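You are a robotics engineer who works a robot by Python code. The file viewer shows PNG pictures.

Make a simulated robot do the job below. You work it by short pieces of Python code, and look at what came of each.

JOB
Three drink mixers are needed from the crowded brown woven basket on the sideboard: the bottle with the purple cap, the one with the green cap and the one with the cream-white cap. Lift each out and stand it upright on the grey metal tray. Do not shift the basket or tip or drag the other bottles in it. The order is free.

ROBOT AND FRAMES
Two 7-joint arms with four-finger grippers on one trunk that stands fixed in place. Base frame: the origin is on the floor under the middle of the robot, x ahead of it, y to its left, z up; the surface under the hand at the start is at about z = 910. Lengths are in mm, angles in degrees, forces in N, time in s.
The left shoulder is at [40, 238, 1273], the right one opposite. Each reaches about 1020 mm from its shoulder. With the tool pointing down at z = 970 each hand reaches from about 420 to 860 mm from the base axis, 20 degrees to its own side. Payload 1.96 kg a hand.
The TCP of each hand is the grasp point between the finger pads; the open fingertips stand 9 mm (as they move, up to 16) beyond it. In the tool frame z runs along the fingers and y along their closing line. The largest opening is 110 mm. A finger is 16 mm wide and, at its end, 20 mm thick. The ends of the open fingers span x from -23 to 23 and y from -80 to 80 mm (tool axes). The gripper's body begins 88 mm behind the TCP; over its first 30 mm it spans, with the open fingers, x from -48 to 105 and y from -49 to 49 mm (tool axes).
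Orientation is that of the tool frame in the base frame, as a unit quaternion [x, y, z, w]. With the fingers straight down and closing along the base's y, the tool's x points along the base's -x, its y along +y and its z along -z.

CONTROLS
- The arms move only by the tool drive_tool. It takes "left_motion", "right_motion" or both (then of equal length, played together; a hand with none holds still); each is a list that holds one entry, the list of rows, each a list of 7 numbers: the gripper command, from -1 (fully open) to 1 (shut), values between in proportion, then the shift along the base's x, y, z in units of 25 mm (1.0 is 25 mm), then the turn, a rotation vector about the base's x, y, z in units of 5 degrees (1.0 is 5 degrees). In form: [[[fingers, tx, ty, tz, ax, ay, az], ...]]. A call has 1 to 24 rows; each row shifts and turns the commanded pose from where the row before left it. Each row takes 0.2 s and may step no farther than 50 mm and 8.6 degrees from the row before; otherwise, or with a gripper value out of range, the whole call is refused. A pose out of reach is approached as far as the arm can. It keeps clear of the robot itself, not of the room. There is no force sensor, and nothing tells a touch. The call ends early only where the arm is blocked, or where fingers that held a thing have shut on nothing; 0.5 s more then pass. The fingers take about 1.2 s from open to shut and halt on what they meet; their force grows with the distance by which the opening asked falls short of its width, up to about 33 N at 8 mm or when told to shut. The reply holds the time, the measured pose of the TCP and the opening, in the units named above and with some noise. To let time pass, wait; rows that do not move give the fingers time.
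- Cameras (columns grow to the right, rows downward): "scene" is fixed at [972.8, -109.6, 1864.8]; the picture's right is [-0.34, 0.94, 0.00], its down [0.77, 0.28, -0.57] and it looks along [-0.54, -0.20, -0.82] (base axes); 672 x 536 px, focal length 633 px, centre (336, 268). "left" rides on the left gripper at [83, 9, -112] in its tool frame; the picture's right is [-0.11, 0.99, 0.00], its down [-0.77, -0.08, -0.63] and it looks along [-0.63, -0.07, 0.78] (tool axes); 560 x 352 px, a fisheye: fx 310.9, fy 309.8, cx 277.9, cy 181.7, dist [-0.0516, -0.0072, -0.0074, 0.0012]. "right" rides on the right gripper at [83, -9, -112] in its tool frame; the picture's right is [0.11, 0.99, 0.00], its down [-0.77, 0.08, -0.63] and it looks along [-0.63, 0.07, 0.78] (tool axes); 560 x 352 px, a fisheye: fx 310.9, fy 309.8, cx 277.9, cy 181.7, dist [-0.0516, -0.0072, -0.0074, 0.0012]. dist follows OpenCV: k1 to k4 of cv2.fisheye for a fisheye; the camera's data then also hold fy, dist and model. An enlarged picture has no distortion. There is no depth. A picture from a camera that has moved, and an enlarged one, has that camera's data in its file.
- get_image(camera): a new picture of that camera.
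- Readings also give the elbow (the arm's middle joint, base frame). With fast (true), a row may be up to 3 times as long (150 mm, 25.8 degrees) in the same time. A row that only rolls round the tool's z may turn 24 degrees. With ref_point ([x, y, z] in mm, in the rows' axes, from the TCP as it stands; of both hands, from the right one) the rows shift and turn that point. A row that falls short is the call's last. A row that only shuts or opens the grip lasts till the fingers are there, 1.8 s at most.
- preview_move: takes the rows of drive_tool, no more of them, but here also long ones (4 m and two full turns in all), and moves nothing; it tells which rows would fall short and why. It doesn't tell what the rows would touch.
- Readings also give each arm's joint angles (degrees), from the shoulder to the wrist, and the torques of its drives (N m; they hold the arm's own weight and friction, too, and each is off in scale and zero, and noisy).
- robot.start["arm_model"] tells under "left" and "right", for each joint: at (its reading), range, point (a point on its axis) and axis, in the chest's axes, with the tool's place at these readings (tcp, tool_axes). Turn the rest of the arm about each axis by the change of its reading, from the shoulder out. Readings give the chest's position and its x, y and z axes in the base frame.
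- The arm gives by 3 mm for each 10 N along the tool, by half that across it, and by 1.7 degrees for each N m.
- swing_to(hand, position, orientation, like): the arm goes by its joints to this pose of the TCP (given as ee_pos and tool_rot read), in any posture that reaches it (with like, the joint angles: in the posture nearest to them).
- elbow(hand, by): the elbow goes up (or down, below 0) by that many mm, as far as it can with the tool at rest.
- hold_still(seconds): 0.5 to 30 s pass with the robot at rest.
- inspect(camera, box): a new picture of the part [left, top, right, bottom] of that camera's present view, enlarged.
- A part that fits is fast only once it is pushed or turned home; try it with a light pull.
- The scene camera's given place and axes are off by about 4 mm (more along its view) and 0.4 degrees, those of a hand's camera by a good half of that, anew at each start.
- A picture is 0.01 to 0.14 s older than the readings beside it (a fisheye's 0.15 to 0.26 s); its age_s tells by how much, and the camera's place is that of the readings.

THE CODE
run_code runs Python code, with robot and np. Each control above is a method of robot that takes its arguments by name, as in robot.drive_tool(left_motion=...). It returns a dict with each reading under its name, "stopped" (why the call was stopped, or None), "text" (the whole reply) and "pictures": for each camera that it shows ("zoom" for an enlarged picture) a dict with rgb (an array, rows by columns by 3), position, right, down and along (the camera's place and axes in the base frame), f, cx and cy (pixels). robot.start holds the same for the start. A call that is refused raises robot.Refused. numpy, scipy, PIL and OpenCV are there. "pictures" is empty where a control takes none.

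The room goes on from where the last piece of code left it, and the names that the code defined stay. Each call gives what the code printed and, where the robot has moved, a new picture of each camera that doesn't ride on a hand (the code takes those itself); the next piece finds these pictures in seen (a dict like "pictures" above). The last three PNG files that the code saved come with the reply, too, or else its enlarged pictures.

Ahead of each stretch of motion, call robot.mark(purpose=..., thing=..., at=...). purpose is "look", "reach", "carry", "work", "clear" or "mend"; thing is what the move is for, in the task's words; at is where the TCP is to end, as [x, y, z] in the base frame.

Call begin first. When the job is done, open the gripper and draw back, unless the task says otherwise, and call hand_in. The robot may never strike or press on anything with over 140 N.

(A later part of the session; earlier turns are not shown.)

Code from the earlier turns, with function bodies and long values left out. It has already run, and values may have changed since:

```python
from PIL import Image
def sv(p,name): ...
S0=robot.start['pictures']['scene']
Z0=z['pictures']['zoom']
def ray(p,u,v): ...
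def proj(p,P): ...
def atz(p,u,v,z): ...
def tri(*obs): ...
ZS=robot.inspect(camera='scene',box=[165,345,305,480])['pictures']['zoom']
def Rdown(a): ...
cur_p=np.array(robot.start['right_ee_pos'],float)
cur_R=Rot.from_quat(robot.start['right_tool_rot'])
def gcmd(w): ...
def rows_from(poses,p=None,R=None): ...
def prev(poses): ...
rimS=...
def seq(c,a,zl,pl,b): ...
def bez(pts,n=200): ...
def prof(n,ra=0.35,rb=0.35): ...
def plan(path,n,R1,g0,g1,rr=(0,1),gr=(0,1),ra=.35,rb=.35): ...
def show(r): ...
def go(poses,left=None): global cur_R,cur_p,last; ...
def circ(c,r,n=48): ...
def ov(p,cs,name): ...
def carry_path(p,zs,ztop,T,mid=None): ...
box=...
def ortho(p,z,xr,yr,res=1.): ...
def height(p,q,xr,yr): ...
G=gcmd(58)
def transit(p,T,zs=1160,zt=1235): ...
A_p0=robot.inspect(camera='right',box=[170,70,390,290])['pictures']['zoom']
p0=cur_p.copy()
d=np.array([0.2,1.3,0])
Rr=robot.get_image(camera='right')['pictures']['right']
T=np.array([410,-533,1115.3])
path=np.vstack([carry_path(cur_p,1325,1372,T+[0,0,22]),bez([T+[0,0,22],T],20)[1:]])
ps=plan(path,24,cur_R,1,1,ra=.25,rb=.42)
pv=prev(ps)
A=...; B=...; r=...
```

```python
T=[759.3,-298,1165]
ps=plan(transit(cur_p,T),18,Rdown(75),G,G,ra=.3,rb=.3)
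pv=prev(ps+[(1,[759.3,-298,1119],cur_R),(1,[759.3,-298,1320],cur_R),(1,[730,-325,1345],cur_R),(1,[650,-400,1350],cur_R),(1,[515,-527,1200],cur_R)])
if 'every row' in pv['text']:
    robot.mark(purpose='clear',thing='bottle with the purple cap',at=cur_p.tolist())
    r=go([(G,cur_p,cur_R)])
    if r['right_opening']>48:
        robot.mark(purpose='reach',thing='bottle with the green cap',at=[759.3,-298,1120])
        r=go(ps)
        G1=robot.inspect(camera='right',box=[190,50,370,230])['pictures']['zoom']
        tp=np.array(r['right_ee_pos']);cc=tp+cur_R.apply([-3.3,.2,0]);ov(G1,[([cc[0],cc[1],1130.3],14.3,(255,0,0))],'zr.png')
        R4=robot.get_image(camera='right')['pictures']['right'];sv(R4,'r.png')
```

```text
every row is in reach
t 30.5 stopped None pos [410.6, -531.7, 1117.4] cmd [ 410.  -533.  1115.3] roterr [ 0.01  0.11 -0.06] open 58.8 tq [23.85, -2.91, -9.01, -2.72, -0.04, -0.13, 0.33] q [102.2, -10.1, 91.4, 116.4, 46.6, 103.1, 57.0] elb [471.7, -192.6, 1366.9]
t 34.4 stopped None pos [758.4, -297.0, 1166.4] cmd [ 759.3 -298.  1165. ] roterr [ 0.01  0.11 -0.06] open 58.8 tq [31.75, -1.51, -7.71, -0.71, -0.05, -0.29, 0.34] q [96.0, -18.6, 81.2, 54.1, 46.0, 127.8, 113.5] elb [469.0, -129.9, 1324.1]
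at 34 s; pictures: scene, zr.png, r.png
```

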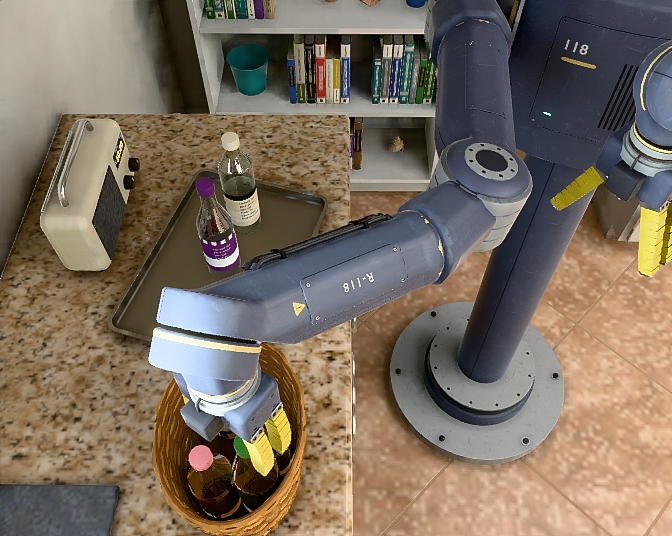

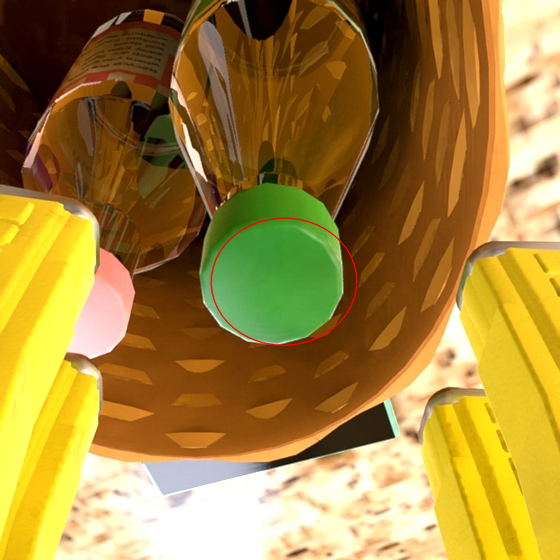

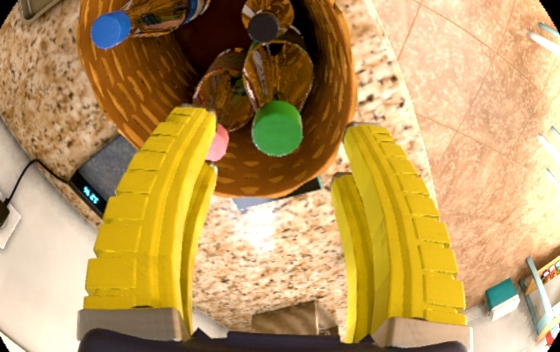

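```python
T=np.array([759.1,-298.7,1119.5])
r=go(plan(bez([cur_p,T]),5,cur_R,G,gcmd(46)))
A=robot.inspect(camera='right',box=[170,70,390,290])['pictures']['zoom']
Image.fromarray(np.hstack([A['rgb'],A_p0['rgb']])).save('zr.png')
```

```text
t 36.2 stopped None pos [758.3, -298.6, 1121.1] cmd [ 759.1 -298.7 1119.5] roterr [ 0.13  0.1  -0.06] open 45.9 tq [32.75, -1.69, -7.81, -0.11, -0.06, -0.06, 0.34] q [91.9, -19.3, 80.0, 56.3, 51.0, 124.4, 114.6] elb [468.6, -122.7, 1292.2]
at 36 s; pictures: scene, zr.png
```

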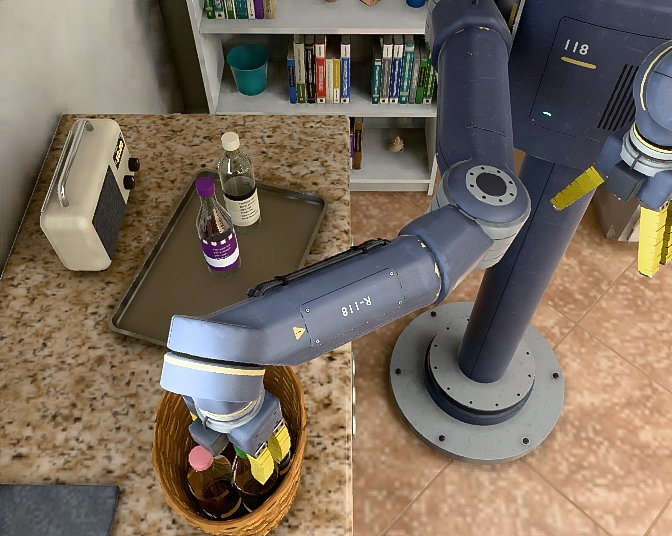

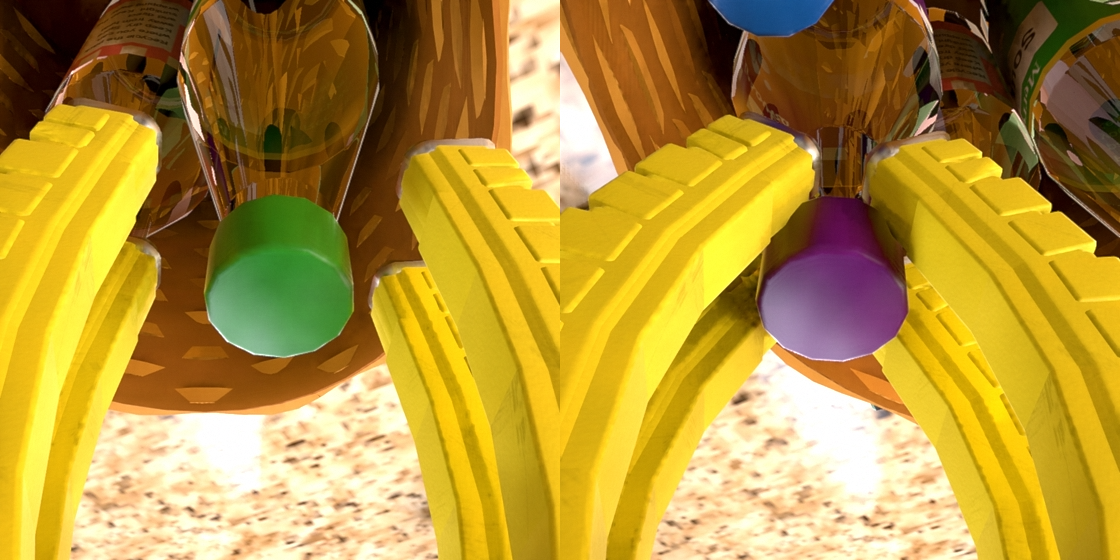

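```python
T=cur_p+[-0.1,1.4,0]
r=go([(gcmd(38),T,cur_R),(1,T,cur_R)])
A_g0=robot.inspect(camera='right',box=[170,70,390,290])['pictures']['zoom']
if 7<r['right_opening']<16:
    robot.mark(purpose='carry',thing='bottle with the green cap',at=[512,-527,1116])
    p0=cur_p.copy()
    r=go([(1,p0+[0,0,z],cur_R) for z in [2,7,16,29,45,60]])
B=robot.inspect(camera='scene',box=[130,320,330,536])['pictures']['zoom']
Image.fromarray(np.hstack([Z0['rgb'],B['rgb']])).save('zs.png')
A=robot.inspect(camera='right',box=[170,70,390,290])['pictures']['zoom']
Image.fromarray(np.hstack([A_g0['rgb'],A['rgb']])).save('zr.png')
Rr=robot.get_image(camera='right')['pictures']['right'];ov(Rr,[([681,-390,1112],12,(255,0,0)),([713,-301,1083],10,(255,0,0))],'r.png')
```

```text
t 37.1 stopped None pos [757.1, -298.2, 1121.8] cmd [ 759.  -297.3 1119.5] roterr [ 0.01  0.11 -0.06] open 11.2 tq [31.33, -2.02, -7.91, 0.2, -0.15, -0.01, 0.53] q [91.8, -19.5, 80.0, 56.6, 51.0, 124.3, 114.6] elb [466.5, -122.7, 1293.3]
t 38.8 stopped None pos [758.4, -297.1, 1179.8] cmd [ 759.  -297.3 1179.5] roterr [ 0.13  0.1  -0.06] open 10.6 tq [35.28, -0.3, -8.23, -0.66, -0.12, -0.05, 0.5] q [96.8, -18.3, 80.2, 53.4, 44.7, 130.3, 112.3] elb [468.1, -132.9, 1328.8]
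at 39 s; pictures: scene, zs.png, zr.png, r.png
```

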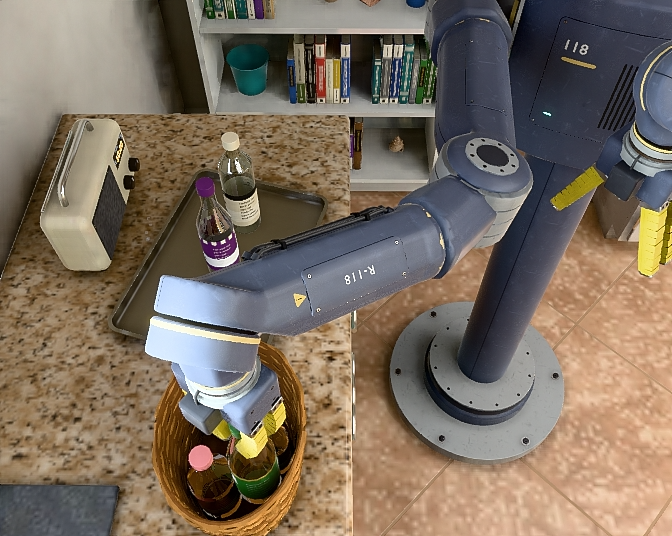

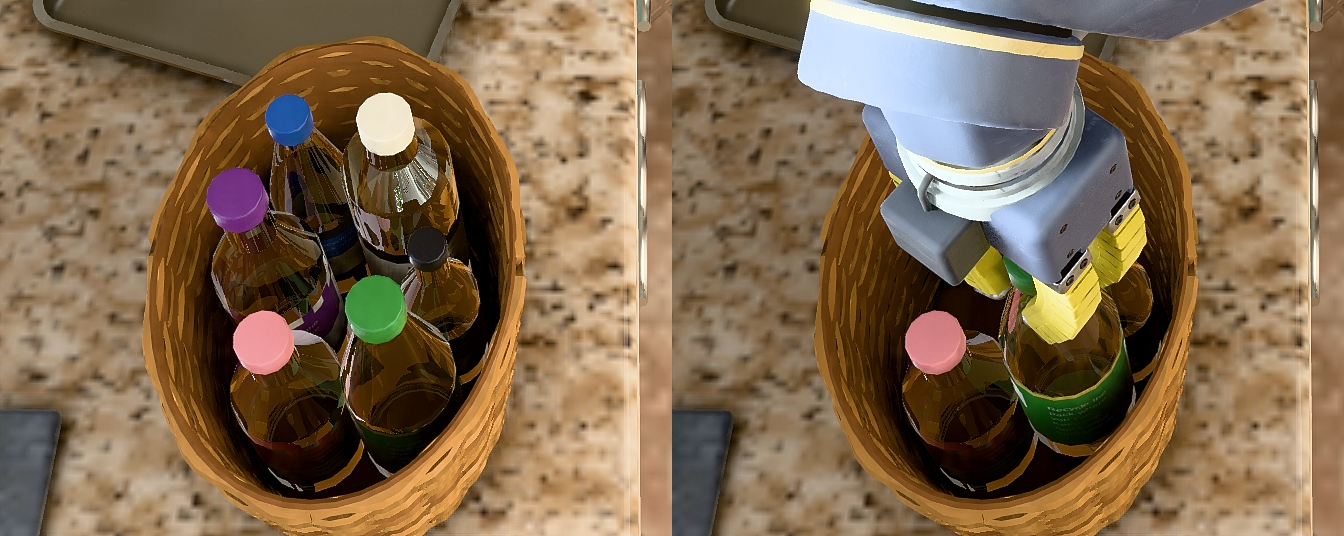

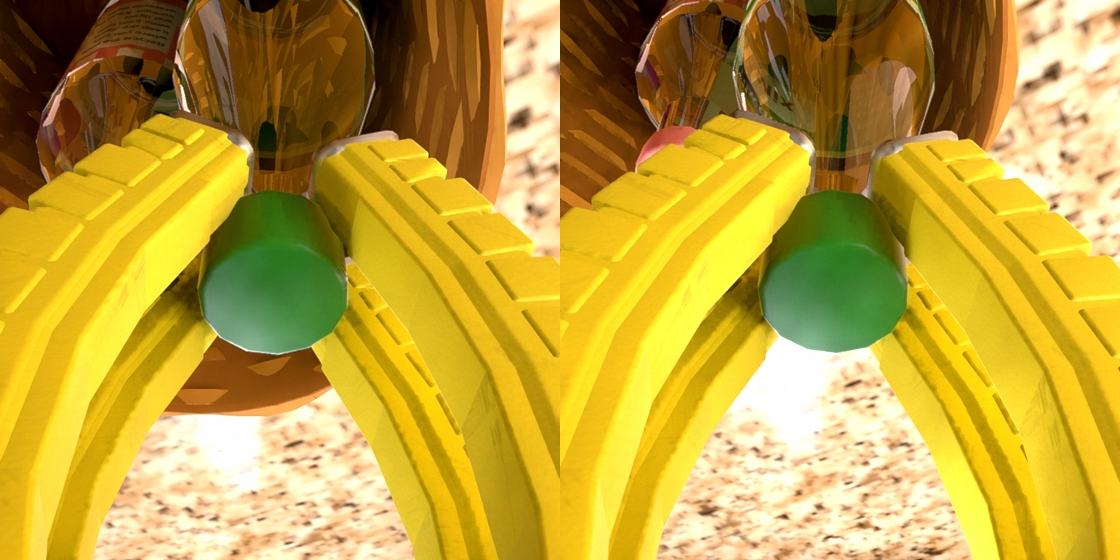

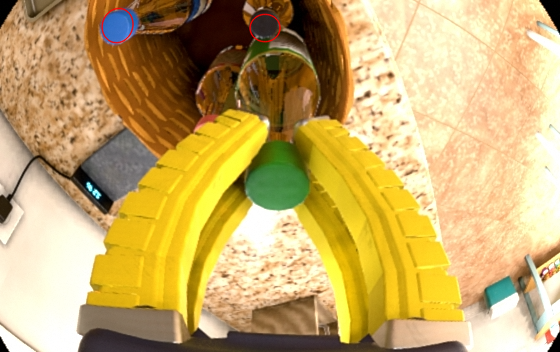

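```python
T=np.array([512,-530,1115.8])
path=np.vstack([carry_path(cur_p,1320,1370,T+[0,0,22]),bez([T+[0,0,22],T],20)[1:]])
obs=np.vstack([[atz(Z0,u,v,1080) for u,v in rimS],circ([681,-390,1113],12),circ([713,-301,1084],10)])
cl=min((p[2]-205-o[2]) for p in path[50:] for o in obs if np.hypot(*(p[:2]-o[:2]))<55);print('clearance',cl)
ps=plan(path,24,cur_R,1,1,ra=.25,rb=.42)
pv=prev(ps)
if 'every row' in pv['text'] and cl>15:
    robot.mark(purpose='carry',thing='bottle with the green cap',at=T.tolist())
    r=go(ps)
    B=robot.inspect(camera='scene',box=box(S0,[450,-535,980],110,90))['pictures']['zoom'];sv(B,'zs.png')
    A=robot.inspect(camera='right',box=[170,70,390,290])['pictures']['zoom']
    Image.fromarray(np.hstack([A_g0['rgb'],A['rgb']])).save('zr.png')
```

```text
clearance 16.573339696665244
every row is in reach
t 43.8 stopped None pos [511.7, -530.2, 1119.6] cmd [ 512.  -530.  1115.8] roterr [ 0.14  0.21 -0.06] open 10.6 tq [24.81, -3.46, -9.35, -2.19, 0.19, -0.09, 0.48] q [98.4, -10.8, 89.5, 100.1, 45.5, 110.4, 69.8] elb [475.4, -187.5, 1336.7]
at 44 s; pictures: scene, zs.png, zr.png
```

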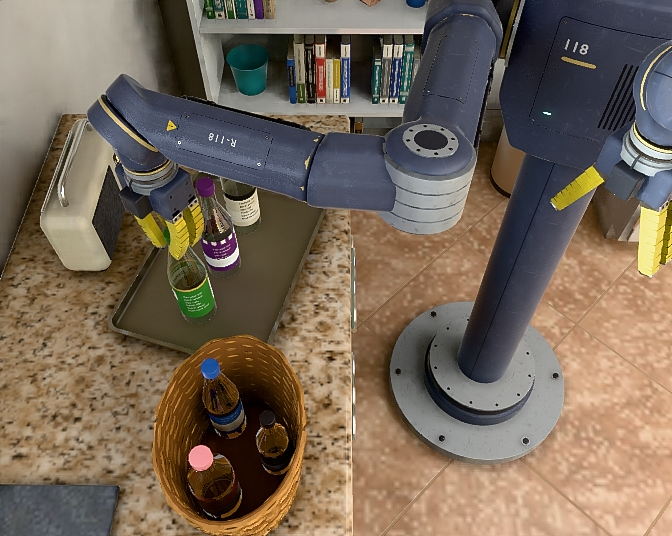

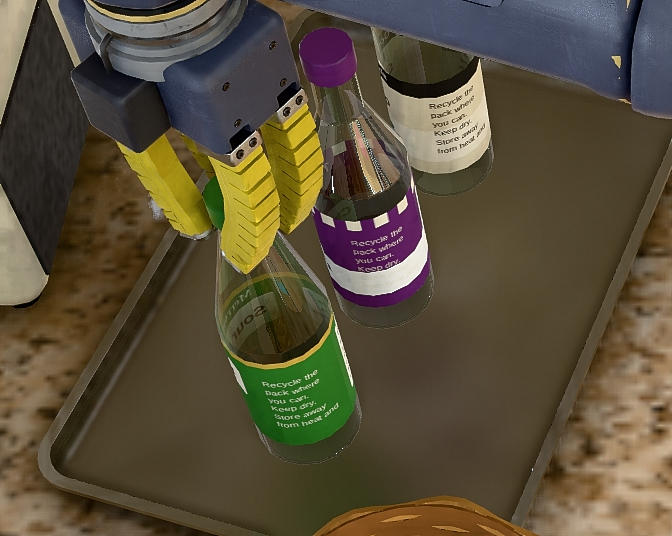

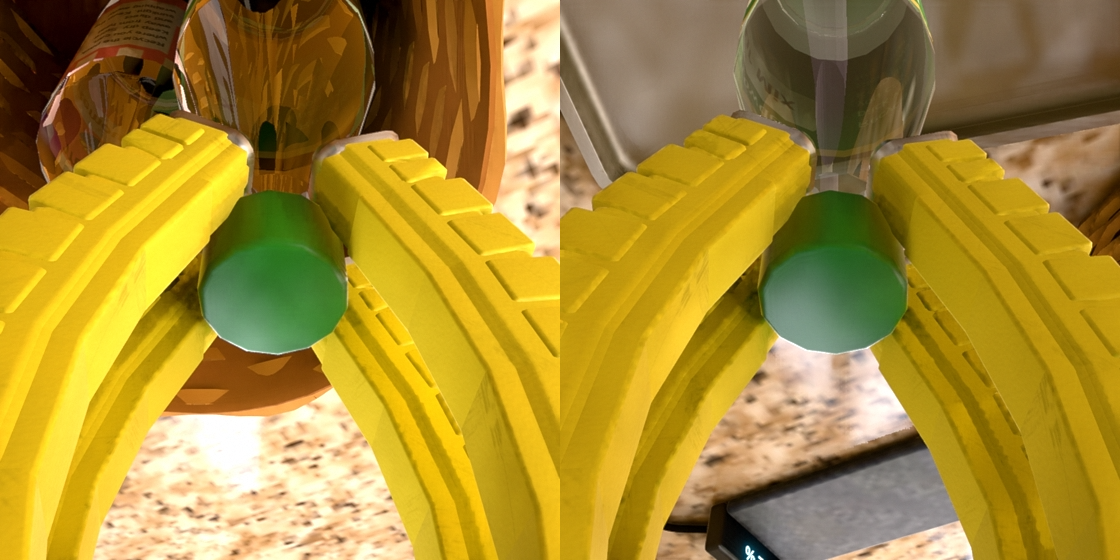

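```python
T=np.array([512,-530,1270.])
robot.mark(purpose='clear',thing='bottle with the green cap',at=T.tolist())
r=go([(G,cur_p,cur_R)])
if r['right_opening']>48:
    r=go(plan(bez([cur_p,T]),8,cur_R,G,-1,gr=(0,.7)))
B=robot.inspect(camera='scene',box=[130,320,330,536])['pictures']['zoom']
Image.fromarray(np.hstack([Z0['rgb'],B['rgb']])).save('zs.png')
B=robot.inspect(camera='scene',box=[90,120,340,370])['pictures']['zoom'];sv(B,'zt.png')
sv(robot.get_image(camera='right')['pictures']['right'],'r.png')
```

```text
t 44.8 stopped None pos [511.3, -529.0, 1115.8] cmd [ 512.  -530.  1115.8] roterr [ 0.01  0.11 -0.06] open 58.8 tq [27.04, -2.58, -9.8, -2.64, -0.04, -0.15, 0.39] q [98.2, -10.8, 89.5, 100.2, 45.8, 110.4, 69.8] elb [474.8, -188.0, 1335.8]
t 46.8 stopped None pos [510.7, -528.7, 1272.6] cmd [ 512. -530. 1270.] roterr [-0.34  0.04  0.07] open 110.0 tq [24.97, -4.22, -8.79, -4.01, -0.15, -0.09, 0.45] q [113.3, -9.9, 86.6, 91.8, 26.7, 118.4, 71.0] elb [440.9, -196.7, 1447.6]
at 47 s; pictures: scene, zs.png, zt.png, r.png
```

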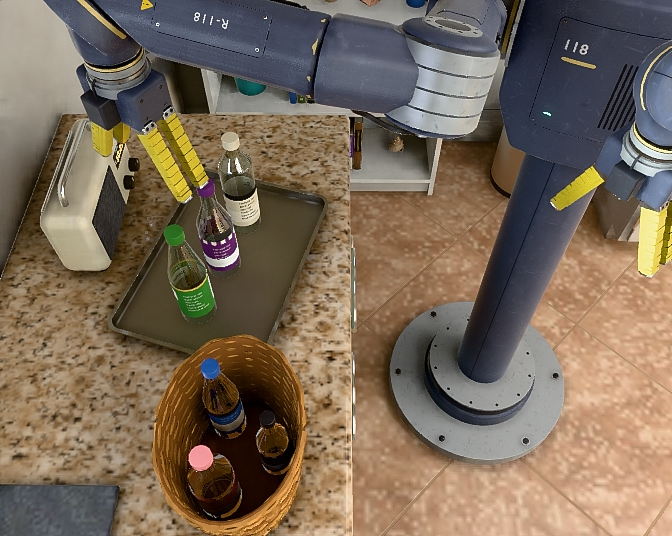

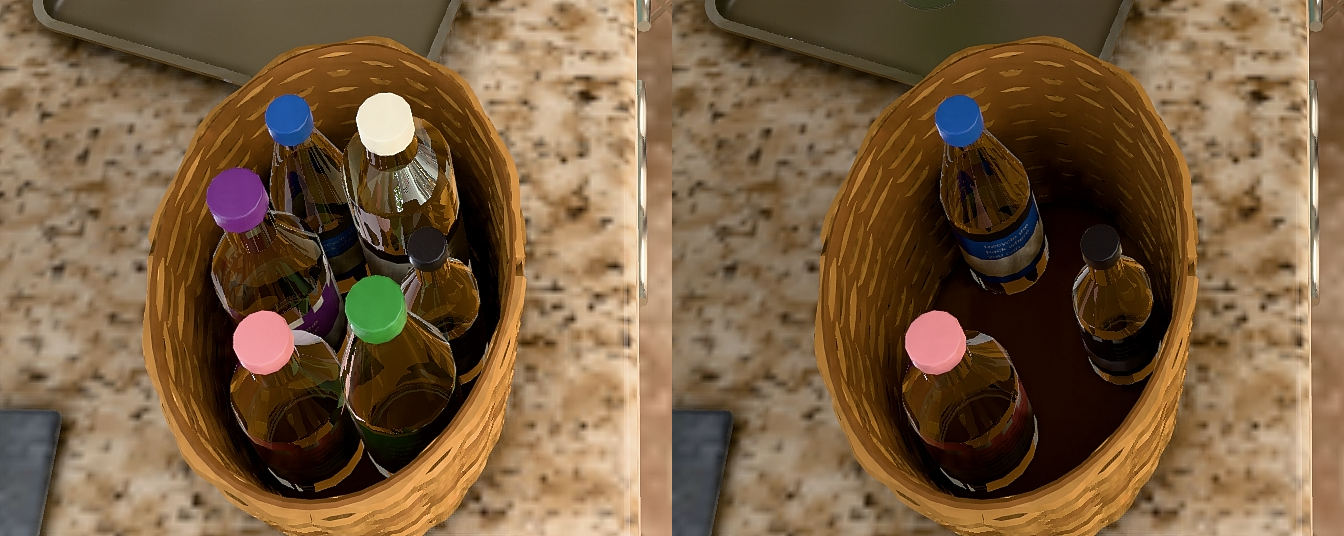

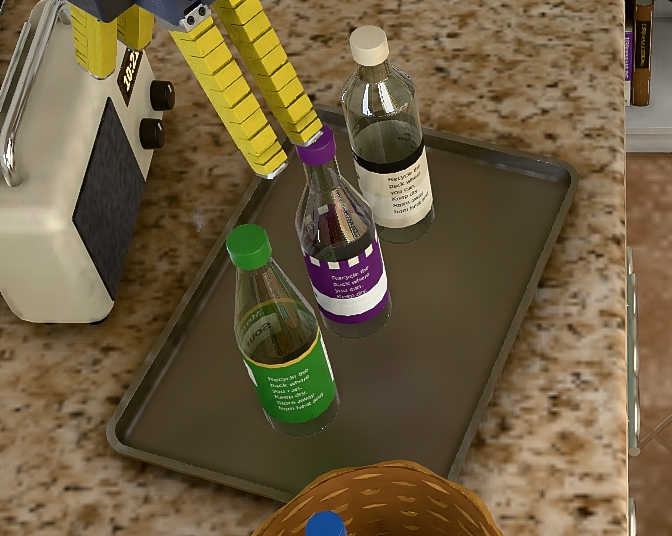

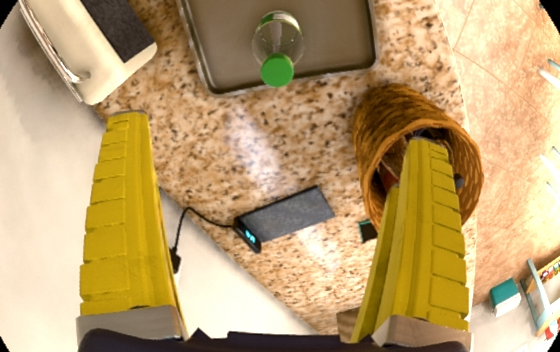

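Request:
hand_in()

```text
Handed in.
```

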